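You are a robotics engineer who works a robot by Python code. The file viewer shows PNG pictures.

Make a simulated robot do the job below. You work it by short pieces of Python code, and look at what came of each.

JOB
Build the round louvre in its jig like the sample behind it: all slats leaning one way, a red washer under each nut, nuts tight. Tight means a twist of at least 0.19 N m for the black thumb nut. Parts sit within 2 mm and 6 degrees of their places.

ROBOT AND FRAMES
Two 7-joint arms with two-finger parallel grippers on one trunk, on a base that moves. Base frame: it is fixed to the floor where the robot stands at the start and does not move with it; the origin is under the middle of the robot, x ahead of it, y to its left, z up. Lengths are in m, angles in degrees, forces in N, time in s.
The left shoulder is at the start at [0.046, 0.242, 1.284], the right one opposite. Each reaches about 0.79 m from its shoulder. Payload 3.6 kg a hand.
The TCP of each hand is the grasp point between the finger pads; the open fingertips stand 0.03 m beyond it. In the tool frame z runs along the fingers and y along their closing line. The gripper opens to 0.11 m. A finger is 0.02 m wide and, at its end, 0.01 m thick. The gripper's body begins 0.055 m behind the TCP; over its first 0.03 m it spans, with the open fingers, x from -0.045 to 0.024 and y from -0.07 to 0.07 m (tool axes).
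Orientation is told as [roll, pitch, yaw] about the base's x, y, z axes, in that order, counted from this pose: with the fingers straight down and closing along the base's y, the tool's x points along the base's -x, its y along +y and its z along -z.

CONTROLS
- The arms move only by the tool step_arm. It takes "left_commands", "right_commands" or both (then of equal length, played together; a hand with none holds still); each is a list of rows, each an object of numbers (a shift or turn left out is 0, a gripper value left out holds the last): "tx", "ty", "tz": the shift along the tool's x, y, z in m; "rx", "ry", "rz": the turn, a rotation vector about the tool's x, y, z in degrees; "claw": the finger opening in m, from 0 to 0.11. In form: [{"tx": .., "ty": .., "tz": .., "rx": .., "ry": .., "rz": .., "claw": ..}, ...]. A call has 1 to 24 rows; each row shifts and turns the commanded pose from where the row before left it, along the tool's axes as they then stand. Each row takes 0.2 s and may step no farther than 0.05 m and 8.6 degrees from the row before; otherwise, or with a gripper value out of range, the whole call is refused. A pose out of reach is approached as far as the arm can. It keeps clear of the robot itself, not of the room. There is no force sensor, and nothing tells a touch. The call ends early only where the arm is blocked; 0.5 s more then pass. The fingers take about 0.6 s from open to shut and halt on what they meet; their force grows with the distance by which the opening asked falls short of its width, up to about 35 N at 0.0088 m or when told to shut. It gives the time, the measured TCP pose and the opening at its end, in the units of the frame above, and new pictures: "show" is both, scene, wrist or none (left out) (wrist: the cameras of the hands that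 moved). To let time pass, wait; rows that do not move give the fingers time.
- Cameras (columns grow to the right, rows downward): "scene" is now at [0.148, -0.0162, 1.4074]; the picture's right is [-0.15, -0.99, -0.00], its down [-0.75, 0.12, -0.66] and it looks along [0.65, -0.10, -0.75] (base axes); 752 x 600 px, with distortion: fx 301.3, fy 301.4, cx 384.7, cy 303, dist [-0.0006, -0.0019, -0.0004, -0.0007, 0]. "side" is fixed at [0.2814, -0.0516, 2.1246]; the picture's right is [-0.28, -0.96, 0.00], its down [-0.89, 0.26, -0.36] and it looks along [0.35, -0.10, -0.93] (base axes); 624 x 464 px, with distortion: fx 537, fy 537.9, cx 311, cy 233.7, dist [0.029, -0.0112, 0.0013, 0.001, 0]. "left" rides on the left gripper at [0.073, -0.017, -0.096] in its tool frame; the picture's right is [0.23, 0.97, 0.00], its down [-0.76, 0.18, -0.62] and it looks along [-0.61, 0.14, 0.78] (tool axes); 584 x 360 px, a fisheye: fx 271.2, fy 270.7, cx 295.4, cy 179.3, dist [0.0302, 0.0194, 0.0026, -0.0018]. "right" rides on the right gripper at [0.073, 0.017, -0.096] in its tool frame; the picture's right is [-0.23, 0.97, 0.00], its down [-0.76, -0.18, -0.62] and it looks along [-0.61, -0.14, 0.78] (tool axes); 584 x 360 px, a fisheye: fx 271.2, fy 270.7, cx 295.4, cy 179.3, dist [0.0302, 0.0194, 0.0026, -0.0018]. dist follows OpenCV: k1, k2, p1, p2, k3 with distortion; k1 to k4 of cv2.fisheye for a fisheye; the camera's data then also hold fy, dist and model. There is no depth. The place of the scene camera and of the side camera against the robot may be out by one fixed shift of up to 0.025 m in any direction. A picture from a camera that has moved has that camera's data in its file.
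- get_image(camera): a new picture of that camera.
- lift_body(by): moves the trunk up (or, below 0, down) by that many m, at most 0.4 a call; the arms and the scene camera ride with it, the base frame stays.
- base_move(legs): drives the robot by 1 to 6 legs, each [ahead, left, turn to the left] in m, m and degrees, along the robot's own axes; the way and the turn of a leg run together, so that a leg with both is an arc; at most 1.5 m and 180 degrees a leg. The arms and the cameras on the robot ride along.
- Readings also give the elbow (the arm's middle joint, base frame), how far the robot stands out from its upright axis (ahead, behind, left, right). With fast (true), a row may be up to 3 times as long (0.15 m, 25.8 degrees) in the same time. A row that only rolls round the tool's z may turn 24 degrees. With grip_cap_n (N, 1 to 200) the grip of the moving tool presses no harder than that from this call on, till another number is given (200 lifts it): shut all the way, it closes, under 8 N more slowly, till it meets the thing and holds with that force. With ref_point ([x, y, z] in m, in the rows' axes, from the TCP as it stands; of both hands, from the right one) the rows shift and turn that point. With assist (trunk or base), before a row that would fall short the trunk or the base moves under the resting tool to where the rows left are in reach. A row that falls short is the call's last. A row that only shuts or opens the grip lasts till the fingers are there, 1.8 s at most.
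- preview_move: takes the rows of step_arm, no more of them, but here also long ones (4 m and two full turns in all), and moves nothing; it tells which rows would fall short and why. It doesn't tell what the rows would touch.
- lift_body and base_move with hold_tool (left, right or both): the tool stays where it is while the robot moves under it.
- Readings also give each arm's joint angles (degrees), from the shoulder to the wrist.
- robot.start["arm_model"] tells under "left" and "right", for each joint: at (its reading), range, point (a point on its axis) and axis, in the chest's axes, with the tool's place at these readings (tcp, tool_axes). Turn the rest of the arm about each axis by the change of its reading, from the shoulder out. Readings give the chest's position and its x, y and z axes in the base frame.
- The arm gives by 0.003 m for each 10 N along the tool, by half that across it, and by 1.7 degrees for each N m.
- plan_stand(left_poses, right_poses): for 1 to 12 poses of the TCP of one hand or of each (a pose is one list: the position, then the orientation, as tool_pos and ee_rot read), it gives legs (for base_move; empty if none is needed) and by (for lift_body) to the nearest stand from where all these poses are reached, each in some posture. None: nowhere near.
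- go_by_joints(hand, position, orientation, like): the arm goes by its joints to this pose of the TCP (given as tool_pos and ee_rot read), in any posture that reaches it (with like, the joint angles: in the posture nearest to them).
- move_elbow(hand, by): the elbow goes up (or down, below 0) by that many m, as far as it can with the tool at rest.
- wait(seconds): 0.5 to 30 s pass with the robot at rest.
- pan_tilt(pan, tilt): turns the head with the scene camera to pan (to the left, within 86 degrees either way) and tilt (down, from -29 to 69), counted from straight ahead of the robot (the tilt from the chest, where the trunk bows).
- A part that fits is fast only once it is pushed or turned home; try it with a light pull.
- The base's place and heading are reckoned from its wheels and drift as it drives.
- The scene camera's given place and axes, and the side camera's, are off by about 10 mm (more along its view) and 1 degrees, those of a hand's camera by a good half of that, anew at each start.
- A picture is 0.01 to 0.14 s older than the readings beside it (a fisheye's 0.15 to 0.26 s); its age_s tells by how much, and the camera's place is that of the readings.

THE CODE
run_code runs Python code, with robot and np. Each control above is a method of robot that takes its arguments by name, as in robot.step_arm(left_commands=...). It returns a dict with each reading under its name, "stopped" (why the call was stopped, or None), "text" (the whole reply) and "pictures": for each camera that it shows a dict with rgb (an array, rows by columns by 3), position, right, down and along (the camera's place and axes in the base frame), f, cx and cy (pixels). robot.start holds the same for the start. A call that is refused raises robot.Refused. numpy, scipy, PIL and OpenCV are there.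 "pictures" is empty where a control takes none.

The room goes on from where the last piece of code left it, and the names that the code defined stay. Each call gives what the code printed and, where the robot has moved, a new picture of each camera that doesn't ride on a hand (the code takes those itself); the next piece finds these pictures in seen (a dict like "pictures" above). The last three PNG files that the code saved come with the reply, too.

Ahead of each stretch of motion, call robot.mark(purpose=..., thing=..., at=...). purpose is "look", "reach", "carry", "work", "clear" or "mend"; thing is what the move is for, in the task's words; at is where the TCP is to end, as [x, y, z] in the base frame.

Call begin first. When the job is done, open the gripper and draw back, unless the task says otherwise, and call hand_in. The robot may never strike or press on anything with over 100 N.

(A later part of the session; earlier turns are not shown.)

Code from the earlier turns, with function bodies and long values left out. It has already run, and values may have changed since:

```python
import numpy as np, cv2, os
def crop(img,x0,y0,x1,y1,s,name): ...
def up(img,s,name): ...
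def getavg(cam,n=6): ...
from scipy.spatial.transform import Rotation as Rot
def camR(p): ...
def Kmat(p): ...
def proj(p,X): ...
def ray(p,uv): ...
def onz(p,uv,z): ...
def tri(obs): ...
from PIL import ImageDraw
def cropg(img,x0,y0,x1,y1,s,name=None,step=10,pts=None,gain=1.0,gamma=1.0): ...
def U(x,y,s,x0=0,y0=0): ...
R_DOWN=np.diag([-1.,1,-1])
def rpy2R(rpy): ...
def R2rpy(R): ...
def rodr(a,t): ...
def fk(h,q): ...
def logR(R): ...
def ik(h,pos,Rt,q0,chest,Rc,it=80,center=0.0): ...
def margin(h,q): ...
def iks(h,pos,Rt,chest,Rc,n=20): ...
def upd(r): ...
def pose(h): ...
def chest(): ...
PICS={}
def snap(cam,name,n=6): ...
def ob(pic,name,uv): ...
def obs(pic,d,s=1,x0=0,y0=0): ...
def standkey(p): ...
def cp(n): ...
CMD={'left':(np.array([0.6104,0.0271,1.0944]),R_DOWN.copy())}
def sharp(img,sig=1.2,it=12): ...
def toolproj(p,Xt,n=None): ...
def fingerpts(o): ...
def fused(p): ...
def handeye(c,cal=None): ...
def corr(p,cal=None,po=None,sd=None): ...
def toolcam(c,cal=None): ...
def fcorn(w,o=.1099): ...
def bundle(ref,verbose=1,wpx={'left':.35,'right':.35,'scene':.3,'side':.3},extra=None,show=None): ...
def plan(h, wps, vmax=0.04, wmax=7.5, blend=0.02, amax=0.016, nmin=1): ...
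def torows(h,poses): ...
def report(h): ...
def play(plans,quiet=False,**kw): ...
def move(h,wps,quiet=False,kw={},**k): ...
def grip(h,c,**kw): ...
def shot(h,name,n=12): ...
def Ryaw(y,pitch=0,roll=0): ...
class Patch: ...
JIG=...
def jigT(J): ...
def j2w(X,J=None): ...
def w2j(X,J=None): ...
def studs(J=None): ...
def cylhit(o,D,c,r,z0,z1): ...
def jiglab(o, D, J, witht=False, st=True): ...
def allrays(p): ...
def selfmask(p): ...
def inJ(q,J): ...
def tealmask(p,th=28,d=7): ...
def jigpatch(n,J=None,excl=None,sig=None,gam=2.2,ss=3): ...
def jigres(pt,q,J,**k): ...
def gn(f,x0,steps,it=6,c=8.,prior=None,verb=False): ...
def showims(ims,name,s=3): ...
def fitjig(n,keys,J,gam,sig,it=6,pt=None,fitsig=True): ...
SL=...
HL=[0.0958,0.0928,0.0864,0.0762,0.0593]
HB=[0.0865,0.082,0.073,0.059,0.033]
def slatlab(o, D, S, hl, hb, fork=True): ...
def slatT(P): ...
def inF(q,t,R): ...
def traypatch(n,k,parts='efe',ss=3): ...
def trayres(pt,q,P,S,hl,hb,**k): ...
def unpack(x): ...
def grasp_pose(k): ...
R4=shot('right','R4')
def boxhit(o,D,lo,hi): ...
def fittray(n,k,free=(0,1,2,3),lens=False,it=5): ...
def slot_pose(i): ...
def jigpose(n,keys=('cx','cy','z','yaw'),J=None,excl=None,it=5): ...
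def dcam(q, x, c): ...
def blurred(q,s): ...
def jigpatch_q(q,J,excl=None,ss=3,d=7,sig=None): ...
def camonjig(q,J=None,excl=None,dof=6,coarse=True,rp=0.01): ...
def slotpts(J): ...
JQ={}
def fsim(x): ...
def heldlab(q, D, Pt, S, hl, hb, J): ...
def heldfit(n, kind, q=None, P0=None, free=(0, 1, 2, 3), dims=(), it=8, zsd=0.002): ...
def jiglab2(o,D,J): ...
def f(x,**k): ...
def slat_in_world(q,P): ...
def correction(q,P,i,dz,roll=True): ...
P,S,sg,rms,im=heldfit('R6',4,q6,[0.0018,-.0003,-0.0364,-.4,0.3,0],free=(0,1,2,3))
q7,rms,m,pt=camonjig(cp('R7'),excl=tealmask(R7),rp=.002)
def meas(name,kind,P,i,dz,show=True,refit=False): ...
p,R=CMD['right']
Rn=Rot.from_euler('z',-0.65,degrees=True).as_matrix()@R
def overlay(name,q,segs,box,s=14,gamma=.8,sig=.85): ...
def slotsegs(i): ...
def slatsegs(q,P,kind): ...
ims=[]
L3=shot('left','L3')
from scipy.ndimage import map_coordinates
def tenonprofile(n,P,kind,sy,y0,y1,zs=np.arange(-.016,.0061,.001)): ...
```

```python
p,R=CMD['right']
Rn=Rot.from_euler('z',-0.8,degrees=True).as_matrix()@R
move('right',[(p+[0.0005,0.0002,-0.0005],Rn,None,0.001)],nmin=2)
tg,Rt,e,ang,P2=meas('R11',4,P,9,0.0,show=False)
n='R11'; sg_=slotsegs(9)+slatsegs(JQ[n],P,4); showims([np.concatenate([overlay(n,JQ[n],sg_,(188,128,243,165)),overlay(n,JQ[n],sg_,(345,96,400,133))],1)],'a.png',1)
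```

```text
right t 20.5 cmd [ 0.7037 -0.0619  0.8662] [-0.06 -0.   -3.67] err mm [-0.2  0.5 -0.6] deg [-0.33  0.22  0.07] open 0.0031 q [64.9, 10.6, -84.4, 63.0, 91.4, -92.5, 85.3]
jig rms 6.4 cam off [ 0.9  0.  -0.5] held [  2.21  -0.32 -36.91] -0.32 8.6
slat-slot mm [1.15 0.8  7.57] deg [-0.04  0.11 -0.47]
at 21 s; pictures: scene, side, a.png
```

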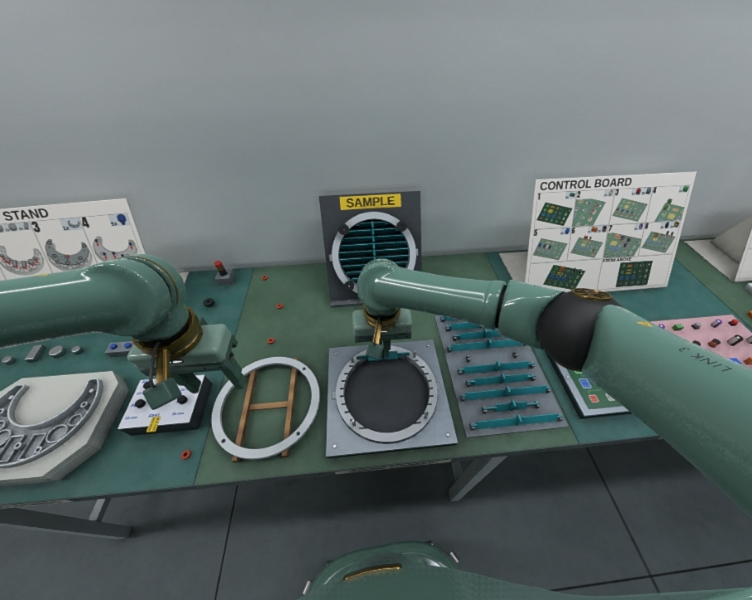

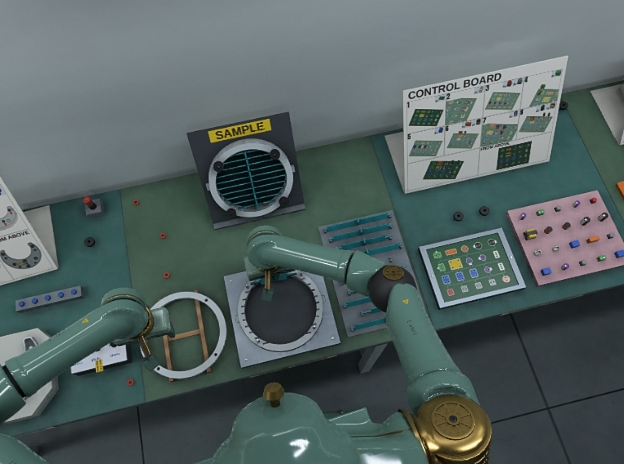

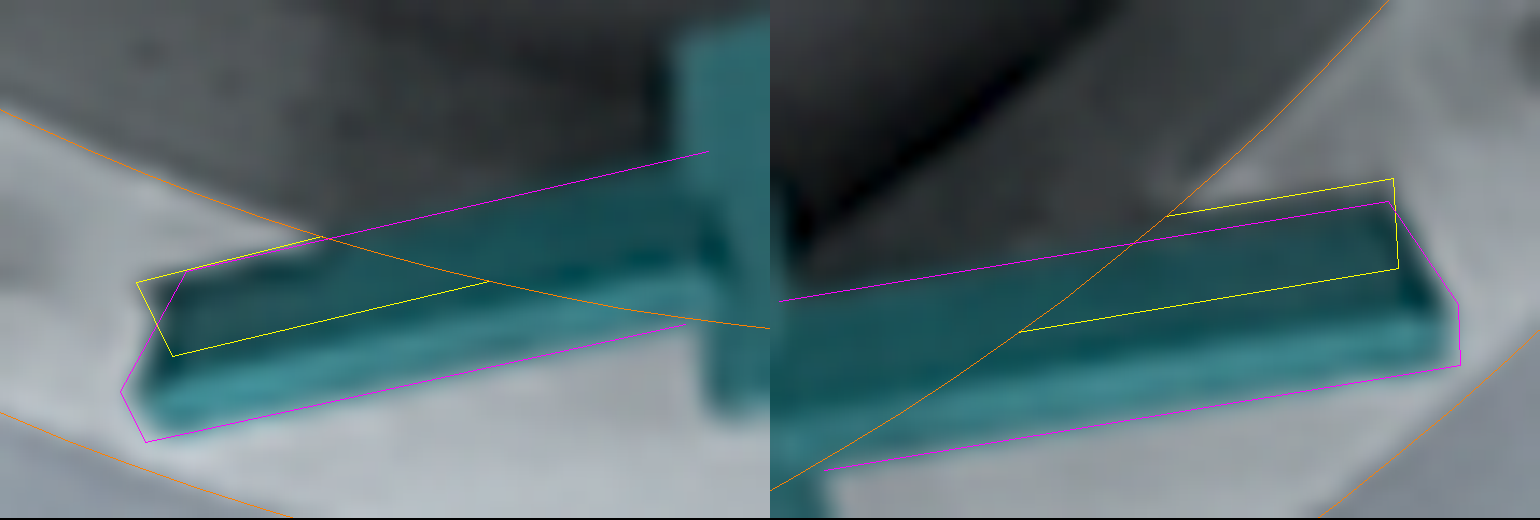

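```python
print([ (n,PICS[n]['age_s'],round(float(PICS[n]['std']),2)) for n in ['R6','R7','R8','R9','R10','R11']])
tg,Rt,e,ang,P2=meas('R11b',4,P,9,0.0,show=False); print(PICS['R11b']['age_s'])
r=upd(robot.wait(seconds=0.5)); report('right')
tg,Rt,e,ang,P2=meas('R12',4,P,9,0.0,show=False); print(PICS['R12']['age_s'])
n='R12'; sg_=slotsegs(9)+slatsegs(JQ[n],P,4); showims([np.concatenate([overlay(n,JQ[n],sg_,(188,128,243,165)),overlay(n,JQ[n],sg_,(345,96,400,133))],1)],'a.png',1)
```

```text
[('R6', 0.208, 4.05), ('R7', 0.208, 3.64), ('R8', 0.209, 2.98), ('R9', 0.192, 4.75), ('R10', 0.192, 4.37), ('R11', 0.192, 2.78)]
jig rms 6.3 cam off [ 0.9  0.2 -0.5] held [  2.2   -0.32 -36.9 ] -0.33 8.4
slat-slot mm [1.16 0.83 7.56] deg [-0.08  0.09 -0.48]
0.192
right t 21.0 cmd [ 0.7037 -0.0619  0.8662] [-0.06 -0.   -3.67] err mm [-0.2  0.4 -0.6] deg [-0.33  0.22  0.07] open 0.0031 q [64.9, 10.6, -84.4, 63.0, 91.5, -92.5, 85.3]
jig rms 6.3 cam off [0.8 0.1 0.1] held [  2.18  -0.36 -36.87] -0.29 8.5
slat-slot mm [1.07 0.5  8.16] deg [-0.03  0.08 -0.71]
0.202
at 21 s; pictures: scene, side, a.png
```

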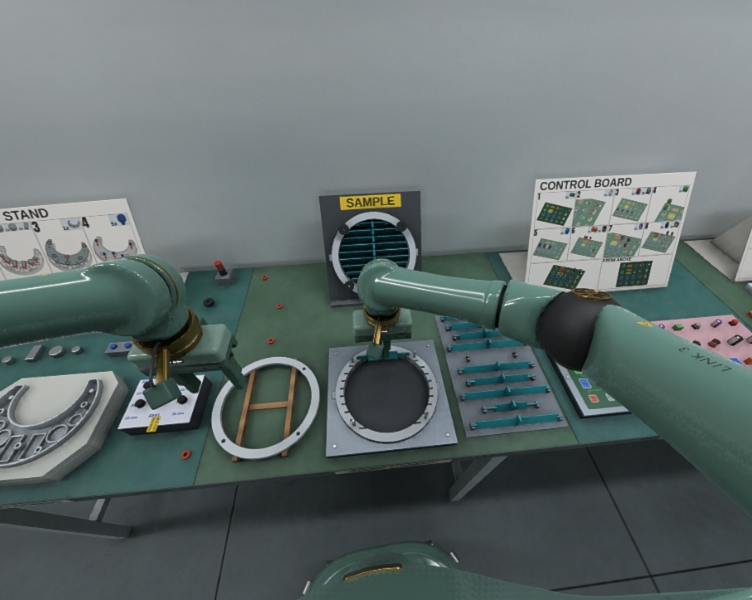

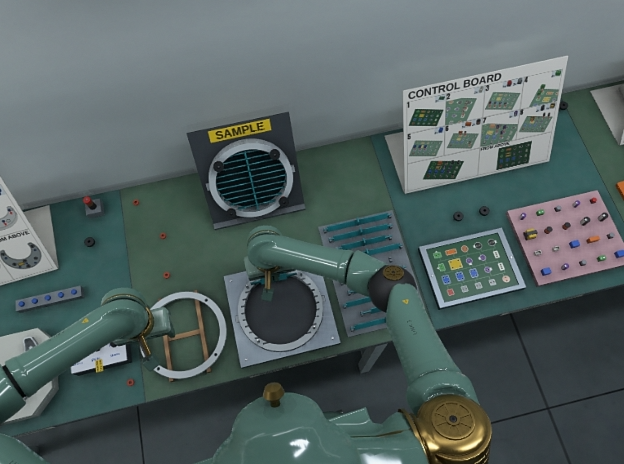

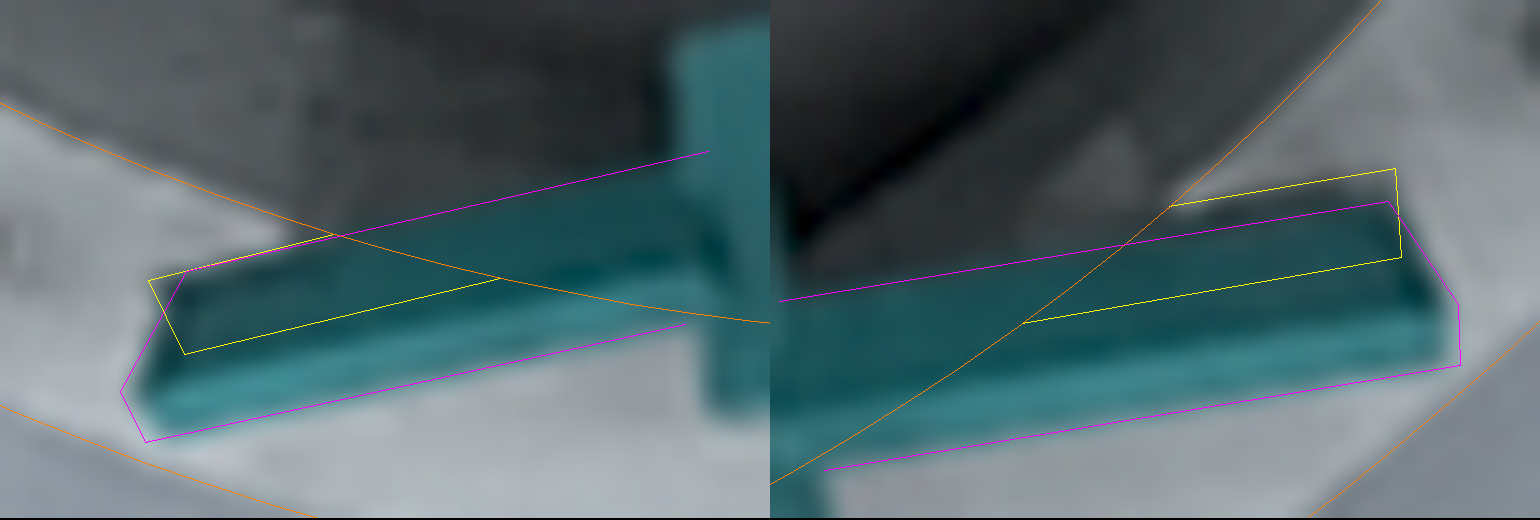

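```python
L4=shot('left','L4',24)
ex=tealmask(L4); ex[118:,:82]=True
qL,rms,m,pt=camonjig(cp('L4'),excl=ex,rp=.003); print(rms,qL['position']-cp('L4')['position'])
qR=JQ['R12']; s0,Rs,_,_=slat_in_world(qR,P); o=np.array(qR['position'])
H,W=360,584
def scaled(k): return o+(s0-o)*k,{a:(b*k if a!='al' else b) for a,b in SL.items()},HL[4]*k,HB[4]*k
s,S_,hl,hb=scaled(.99); oo,RR=inF(qL,s,Rs); lab=slatlab(oo,(allrays(qL)@RR.T).astype(np.float32),S_,hl,hb,False)[0].reshape(H,W)
m=cv2.dilate((lab>0).astype(np.uint8),np.ones((9,9),np.uint8))>0
poly=np.zeros((H,W),np.uint8); cv2.fillPoly(poly,[np.array([[20,155],[50,130],[61,120],[77,121],[82,132],[80,165]])],1); m&=poly==0; m[:,105:]=False
pt=Patch(qL,m,(np.arange(W)[None].repeat(H,0)>70).astype(int),18,.95,2.2,4); oj,Rj_=inJ(qL,JIG); bg=10+jiglab(oj,pt.D@Rj_.T,JIG)
def f(k,**kw):
    s,S_,hl,hb=scaled(k); oo,RR=inF(qL,s,Rs); l=slatlab(oo,pt.D@RR.T.astype(np.float32),S_,hl,hb,False)[0]; return pt.res(np.where(l>0,l,bg),**kw)
for k in np.arange(.96,1.011,.005): print(round(k,3),np.round(w2j(scaled(k)[0])*1000,1),round(HL[4]*k*1000,1),np.sqrt(np.mean(f(k)**2)).round(2))
showims([f(1,img=True),f(.985,img=True)],'a.png',6)
```

```text
5.917047316633603 [-0.0006 -0.0009 -0.0012]
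0.96 [74.6  1.4 13.6] 57.8 9.17
0.965 [75.   1.3 12.9] 58.1 8.53
0.97 [75.3  1.2 12.2] 58.4 7.88
0.975 [75.7  1.1 11.6] 58.7 7.46
0.98 [76.1  1.  10.9] 59.0 6.92
0.985 [76.4  0.8 10.2] 59.3 6.67
0.99 [76.8  0.7  9.5] 59.6 6.64
0.995 [77.2  0.6  8.8] 59.9 6.71
1.0 [77.5  0.5  8.2] 60.2 6.91
1.005 [77.9  0.4  7.5] 60.5 7.24
1.01 [78.3  0.3  6.8] 60.8 7.65
at 21 s; pictures: a.png
```

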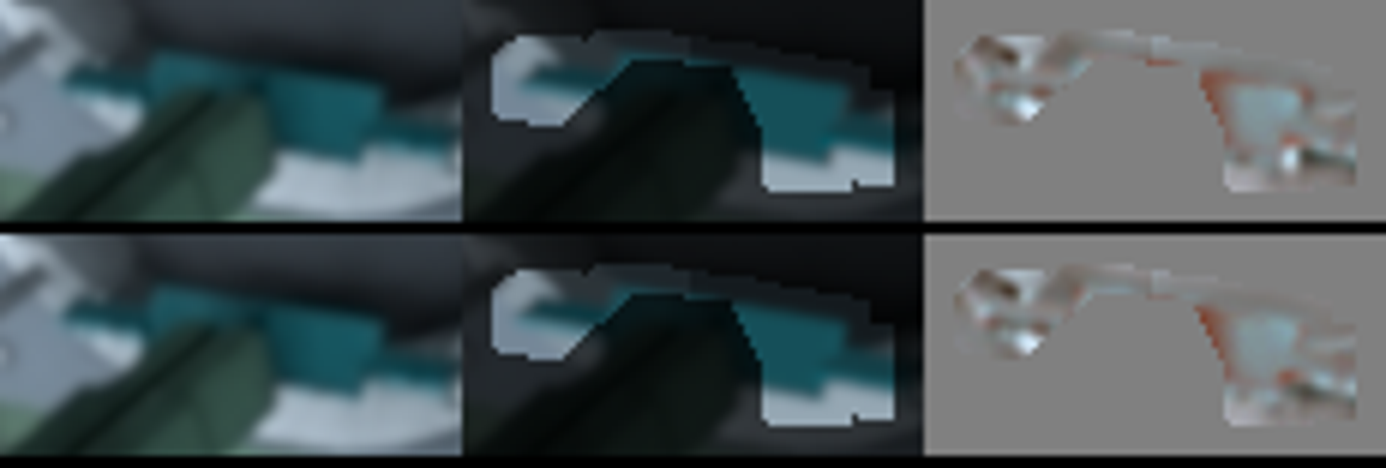

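```python
k=0.987
for a in SL:
    if a!='al': SL[a]*=k
HL[:]=[0.0960,0.0930,0.0866,0.0763,0.0594]; HB[:]=[0.0865*k,0.082*k,0.0741*k,0.0596*k,0.0335*k]
ol=R_DOWN@handeye('right')[0]; P=np.array(P); P[:3]=ol+(P[:3]-ol)*k; print(P)
def settle(poses,n=3): return list(poses)+[poses[-1]]*n
def moves(h,wps,n=3,quiet=False,kw={},**k): return play({h:settle(plan(h,wps,**k),n)},quiet,**kw)
tg,Rt,e,ang=correction(JQ['R12'],P,9,0.0110,roll=False)
robot.mark(purpose='carry',thing='shortest slat',at=(tg-[0,0,.011]).tolist())
moves('right',[(tg,Rt)])
tg,Rt,e,ang,P2=meas('R13',4,P,9,0.0)
```

```text
[ 0.001  -0.0001 -0.0349 -0.4031  0.3     0.    ]
slat-slot mm [0.12 0.79 9.92] deg [-0.03  0.08 -0.71]
right t 21.9 cmd [ 0.7035 -0.0627  0.8673] [-0.06 -0.   -2.96] err mm [-0.1  0.5 -0.4] deg [-0.14  0.01 -0.34] open 0.0031 q [64.9, 10.7, -84.3, 63.1, 91.6, -92.6, 84.7]
jig rms 6.8 cam off [ 1.  -0.6 -0.8] held [  1.24  -0.12 -35.24] -0.49 8.7
slat-slot mm [ 0.46 -0.3  10.45] deg [ 0.01  0.09 -0.21]
at 22 s; pictures: scene, side, a.png
```

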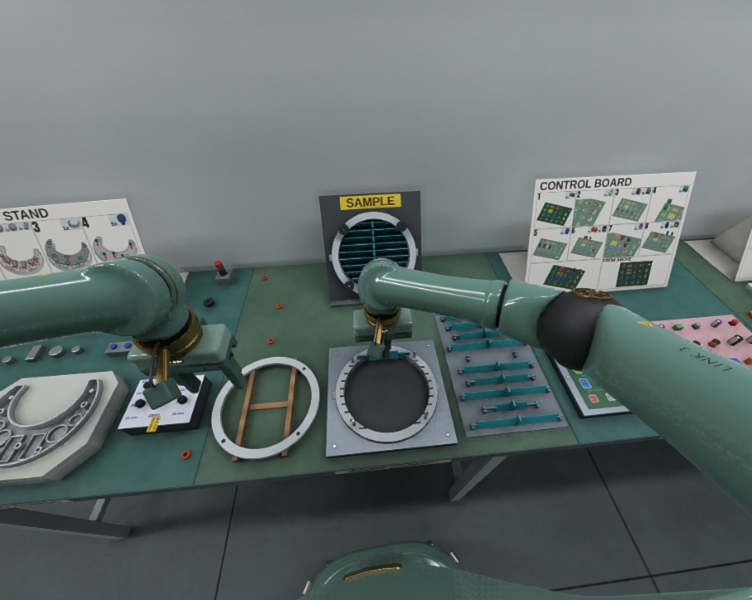

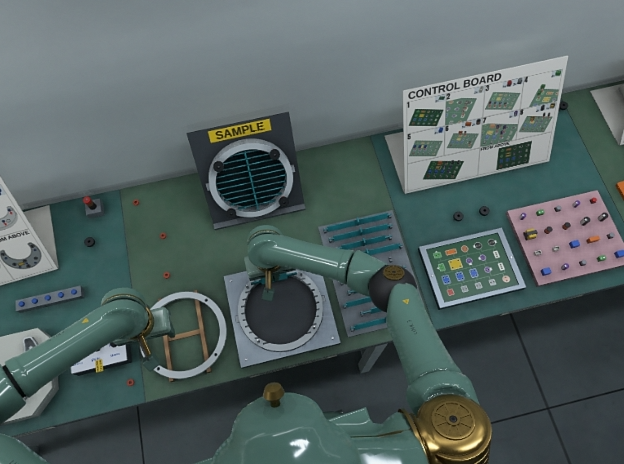

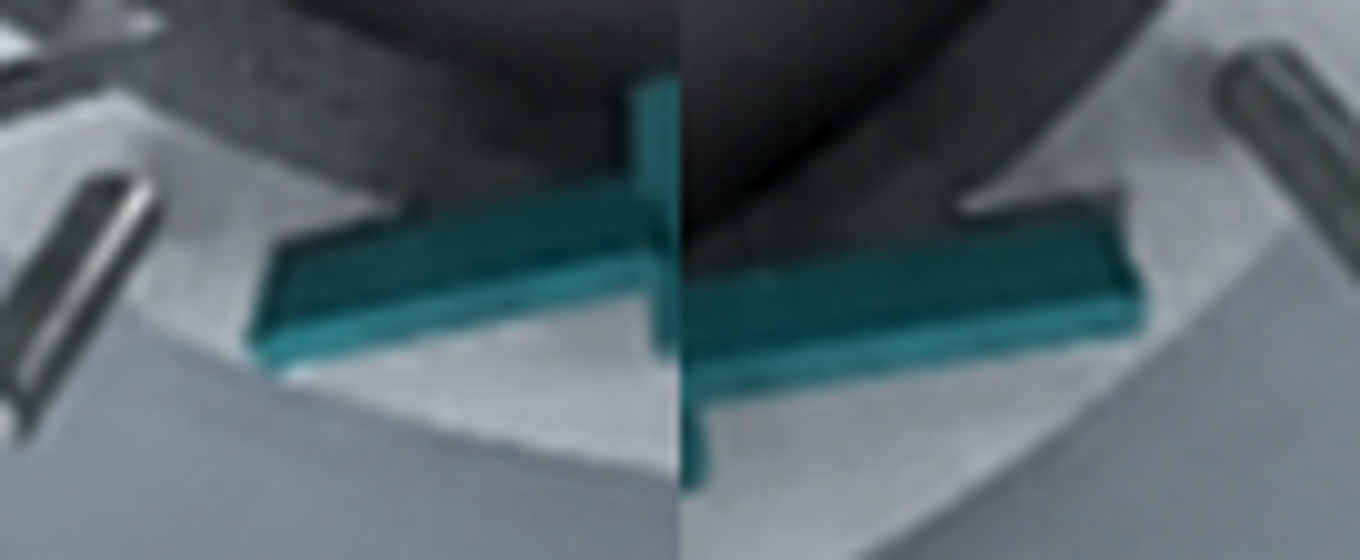

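```python
moves('right',[(tg+[0,0,0.0104],Rt,None,0.001),(tg+[0,0,0.006],Rt,None,0.002)],blend=0.0003,n=2)
tg2,Rt2,e,ang,P2=meas('R14',4,P,9,0.0)
```

```text
right t 23.8 cmd [ 0.7031 -0.0624  0.8629] [-0.06 -0.   -2.75] err mm [-0.1 -0.2  0.7] deg [-0.24  0.02 -0.15] open 0.0031 q [64.5, 10.7, -84.4, 63.0, 91.0, -92.1, 84.1]
jig rms 6.9 cam off [ 1.1  0.4 -0.8] held [  1.42  -0.2  -35.59] -0.52 9.4
slat-slot mm [-0.   -0.39  6.58] deg [-0.03  0.03  0.09]
at 24 s; pictures: scene, side, a.png
```

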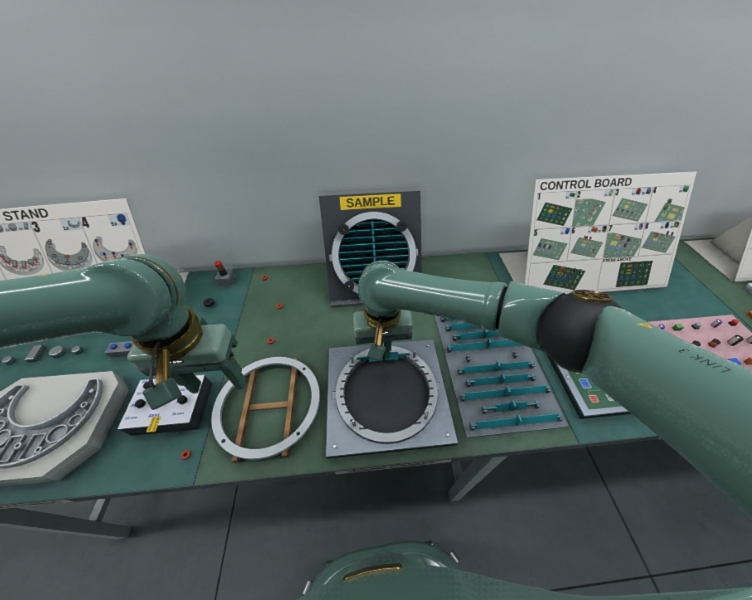

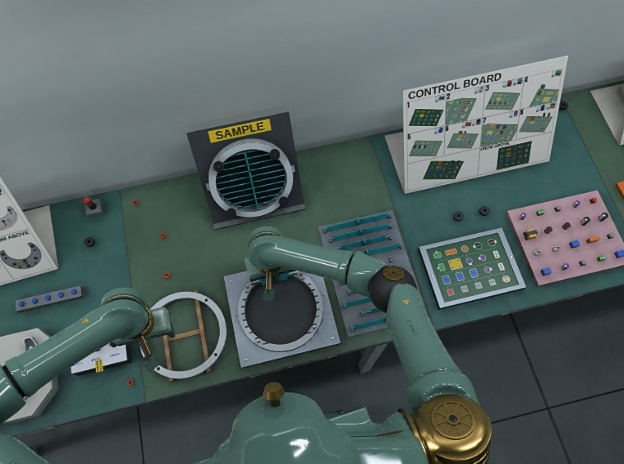

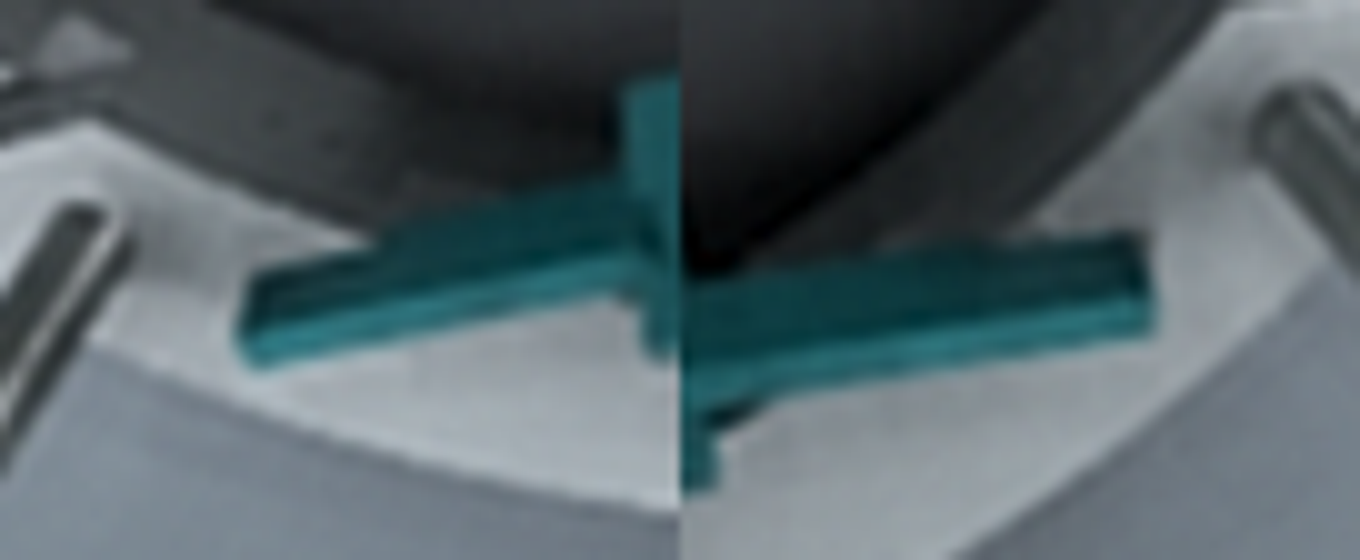

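```python
moves('right',[(tg2+[0,0,-0.002],None,None,0.004)],n=2)
tg3,Rt3,e,ang,P2=meas('R15',4,P,9,0.0)
```

```text
right t 24.9 cmd [ 0.7031 -0.062   0.8543] [-0.06 -0.   -2.75] err mm [-0.2  0.2  4.6] deg [-0.24 -0.08  0.05] open 0.0031 q [64.1, 10.0, -84.4, 61.8, 90.3, -91.5, 83.4]
jig rms 6.4 cam off [ 1.2  0.4 -0.1] held [  1.66  -0.28 -36.03] -0.54 10.8
slat-slot mm [-0.21  0.18  2.86] deg [-0.15 -0.15  0.08]
at 25 s; pictures: scene, side, a.png
```

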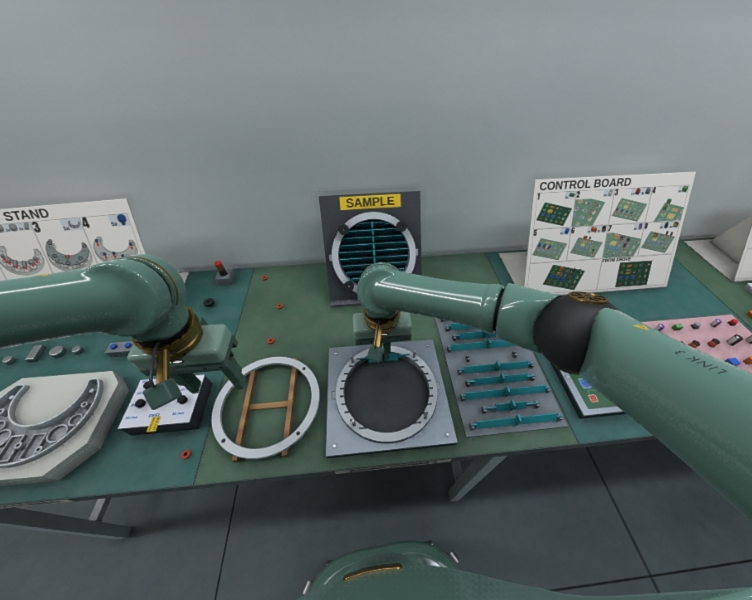

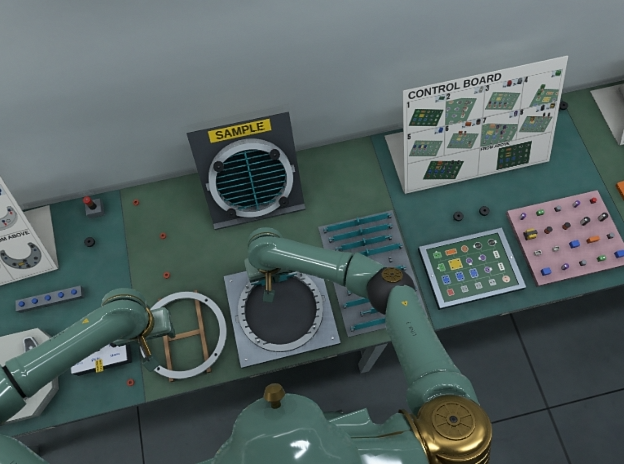

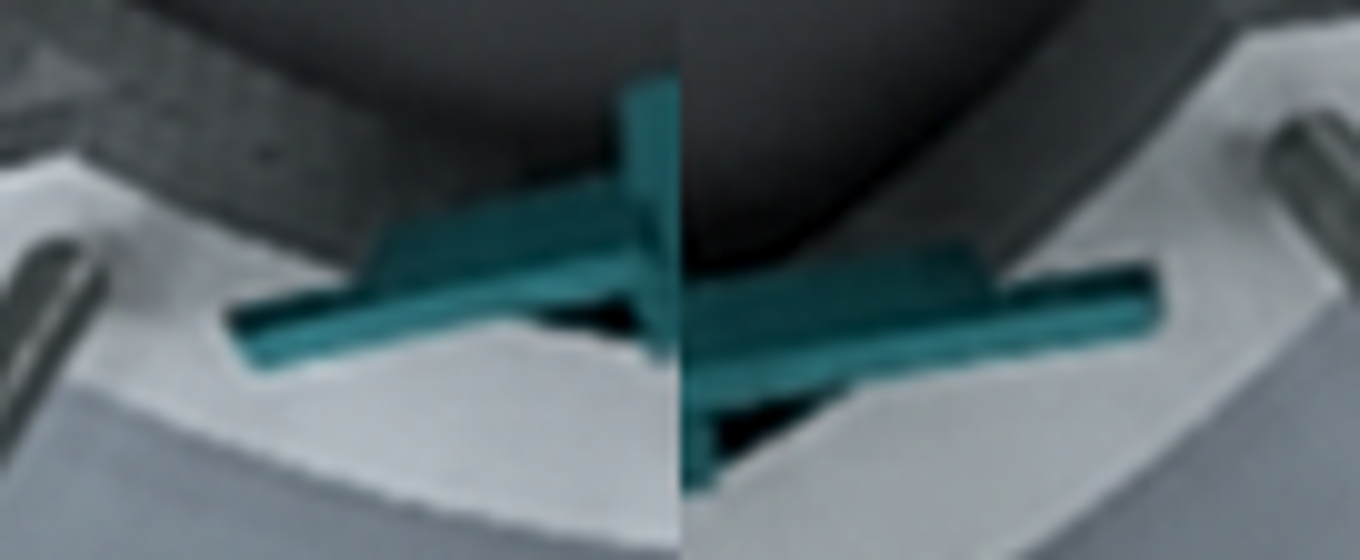

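```python
for n in ['R13','R15']:
    q=JQ[n]; pt,m=jigpatch_q(q,JIG,tealmask(PICS[n]),d=31); o,R=inJ(q,JIG); D=pt.D@R.T
    def f(sd,hr,**k): return pt.res(jiglab2(o,D,dict(JIG,sd=sd,hr=hr)),**k)
    print(n,[(sd,np.sqrt(np.mean(f(sd/1000,.016)**2)).round(3).item()) for sd in [6,7,8,9,10,11,12,13]])
    print([(hr,np.sqrt(np.mean(f(.010,hr/1000)**2)).round(3).item()) for hr in [11,12,13,14,15,16,17,18,20]])
def floorsegs(i,sd):
    x=(i-4.5)*JIG['pitch']; w=JIG['sw']/2; out=[]
    for s in(-1,1):
        a=[x-w,s*np.sqrt(JIG['Ri']**2-(x-w)**2)]; b=[x+w,s*np.sqrt(JIG['Ri']**2-(x+w)**2)]; out.append((j2w([a+[0],a+[-sd],b+[-sd],b+[0]]),(255,255,0)))
    return out
n='R15'; sg_=sum([floorsegs(i,.010) for i in range(4,9)],[])
showims([overlay(n,JQ[n],sg_,(90,40,200,150),12,gamma=.7)],'a.png',1); showims([overlay(n,JQ[n],sg_,(370,0,470,110),12,gamma=.7)],'b.png',1)
cropg(sharp(R4['rgb'],.85),500,215,584,360,9,'c.png',gamma=.7)
```

```text
R13 [(6, 19.235), (7, 19.187), (8, 19.117), (9, 19.046), (10, 19.014), (11, 19.028), (12, 19.067), (13, 19.11)]
[(11, 19.137), (12, 19.109), (13, 19.084), (14, 19.059), (15, 19.035), (16, 19.014), (17, 19.011), (18, 19.043), (20, 19.213)]
R15 [(6, 18.743), (7, 18.7), (8, 18.639), (9, 18.577), (10, 18.543), (11, 18.554), (12, 18.593), (13, 18.635)]
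[(11, 18.634), (12, 18.614), (13, 18.596), (14, 18.578), (15, 18.56), (16, 18.543), (17, 18.537), (18, 18.56), (20, 18.704)]
at 25 s; pictures: a.png, b.png, c.png
```

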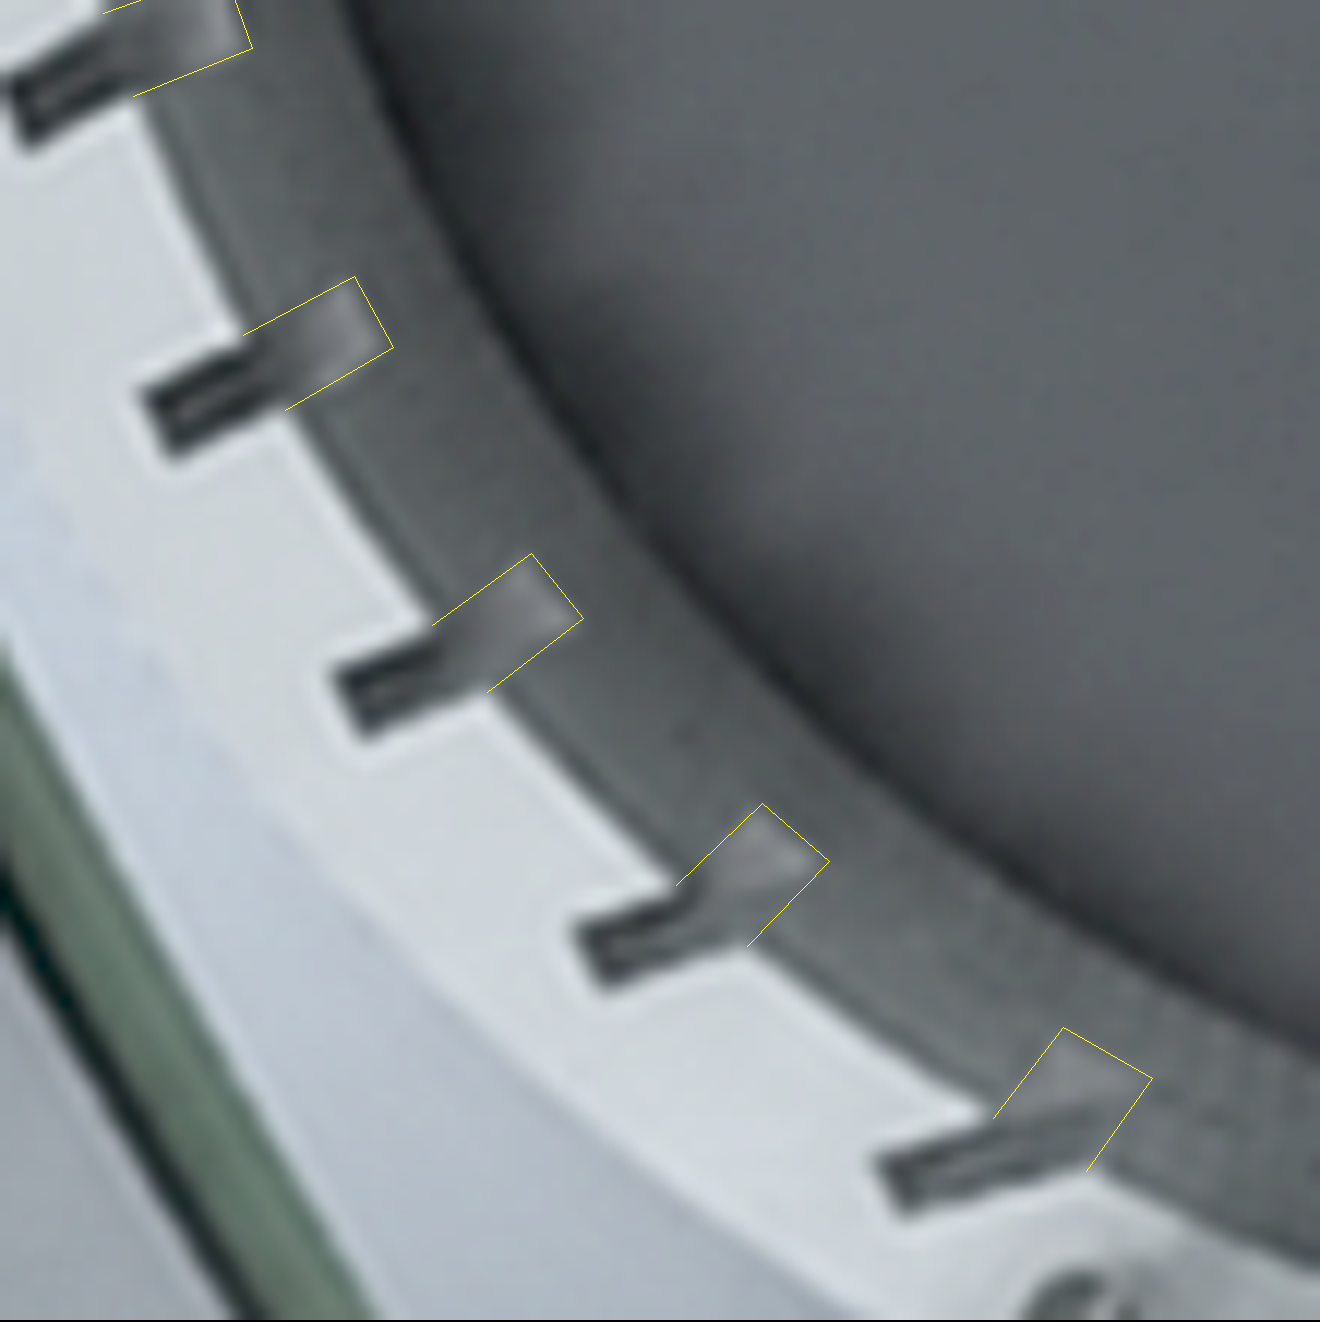

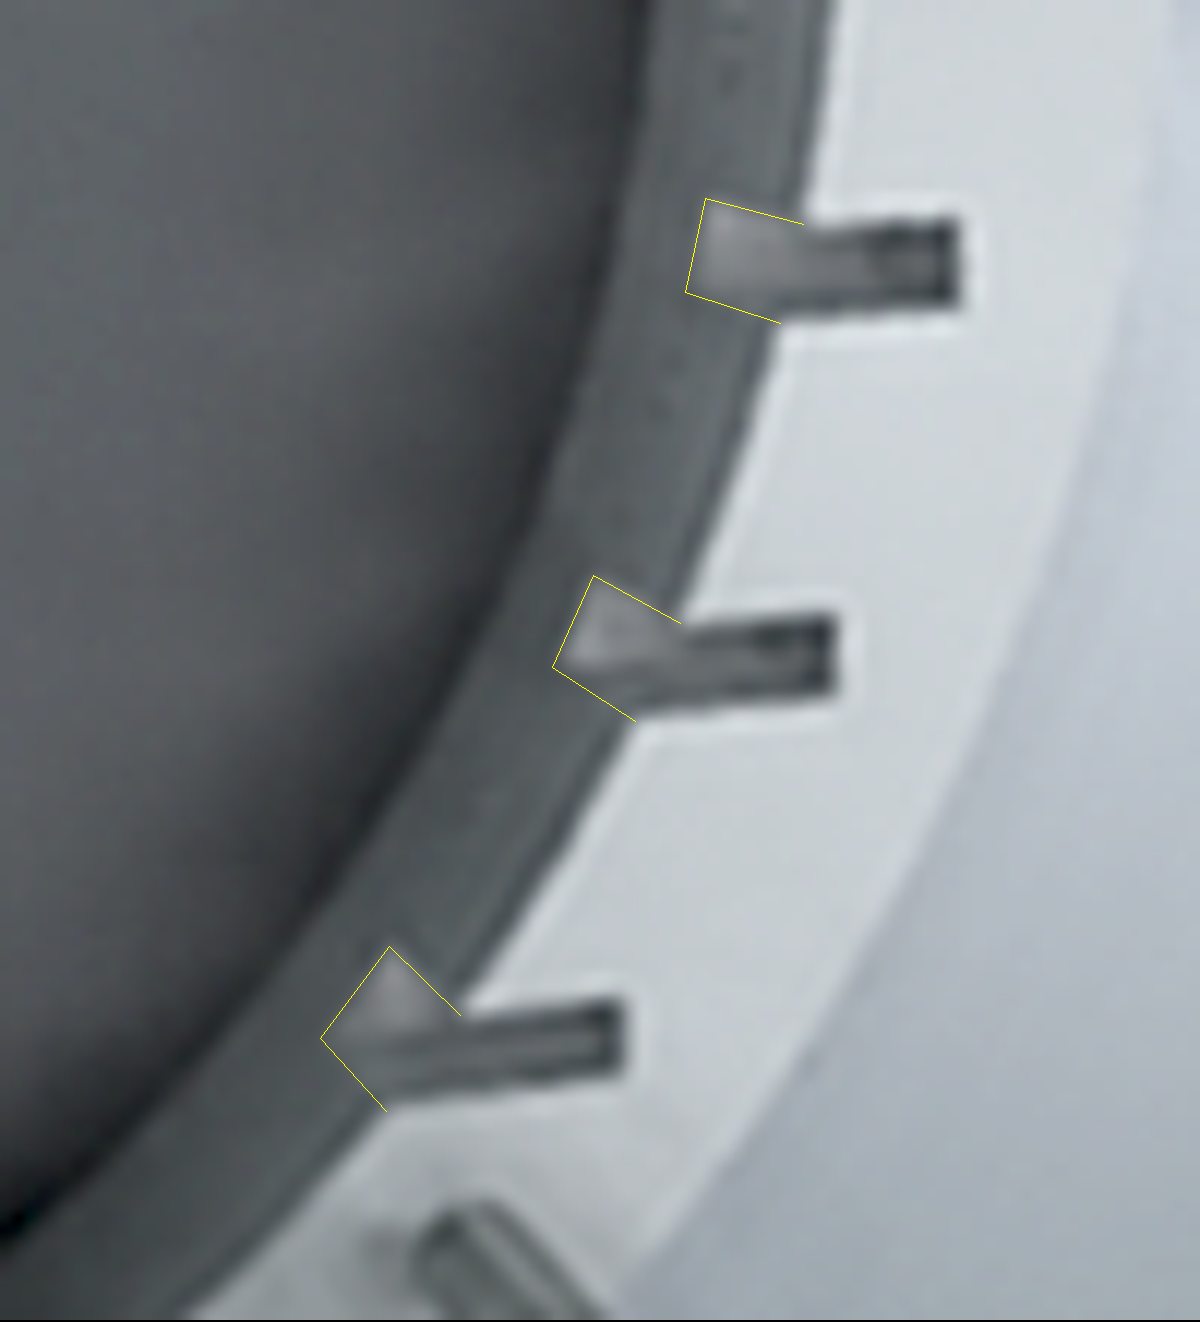

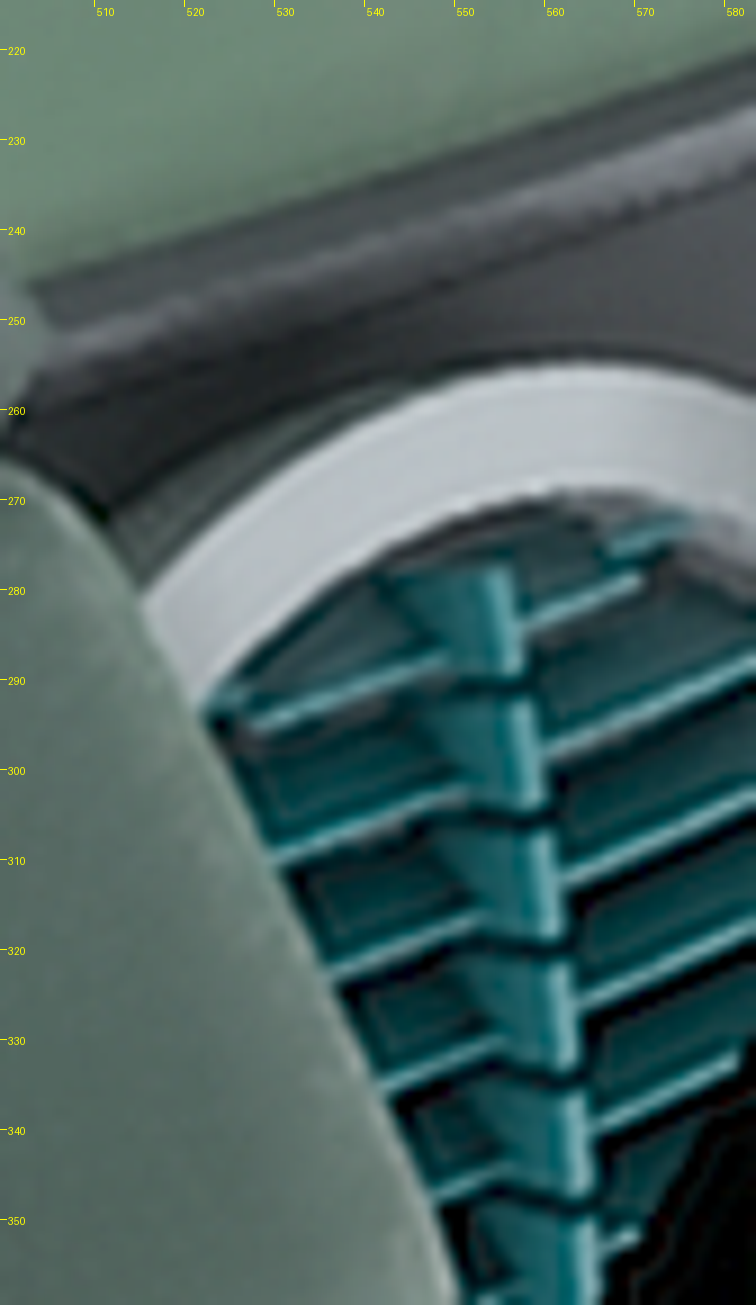

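```python
robot.mark(purpose='work',thing='shortest slat',at=tg3.tolist())
p,R=CMD['right']
moves('right',[(p+[0,0,-0.003],None,None,0.003)],n=2)
tg3,Rt3,e,ang,P2=meas('R16',4,P,9,0.0)
```

```text
right t 25.8 cmd [ 0.7031 -0.062   0.8513] [-0.06 -0.   -2.75] err mm [0.2 0.6 7. ] deg [-0.25 -0.28  0.05] open 0.0031 q [64.0, 10.1, -84.4, 61.8, 90.1, -91.2, 83.3]
jig rms 6.5 cam off [ 0.5 -0.  -0.1] held [  1.6   -0.31 -35.74] -0.5 13.0
slat-slot mm [-0.37  0.3   1.97] deg [-0.04 -0.34  0.11]
at 26 s; pictures: scene, side, a.png
```

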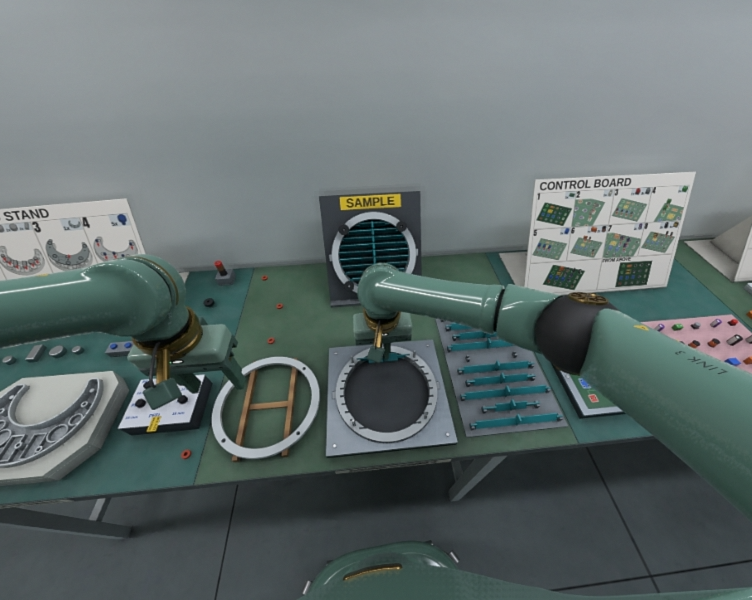

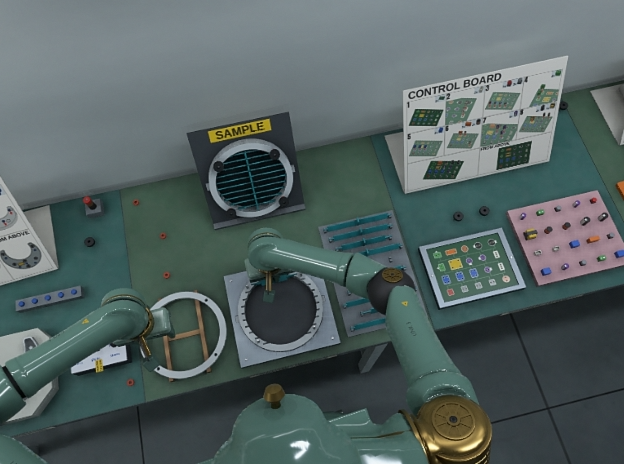

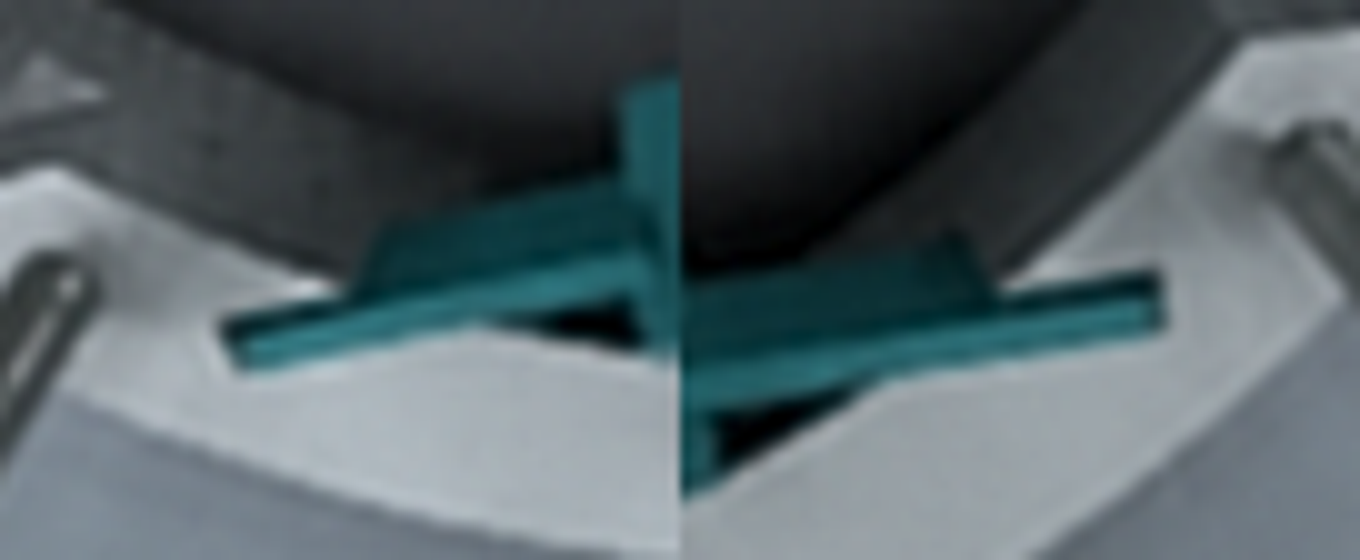

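```python
p,R=CMD['right']
moves('right',[(p+[0,0,-0.004],None,None,0.003)],n=2)
tg3,Rt3,e,ang,P2=meas('R17',4,P,9,0.0)
```

```text
right t 26.7 cmd [ 0.7031 -0.062   0.8473] [-0.06 -0.   -2.75] err mm [-0.7  0.6  8.6] deg [-0.25 -0.28  0.05] open 0.0031 q [63.9, 9.9, -84.3, 61.3, 90.0, -91.0, 83.0]
jig rms 6.3 cam off [ 0.9 -0.2  0.4] held [  2.08  -0.37 -36.36] -0.49 12.5
slat-slot mm [-0.41  0.4   1.03] deg [-0.01 -0.32  0.11]
at 27 s; pictures: scene, side, a.png
```

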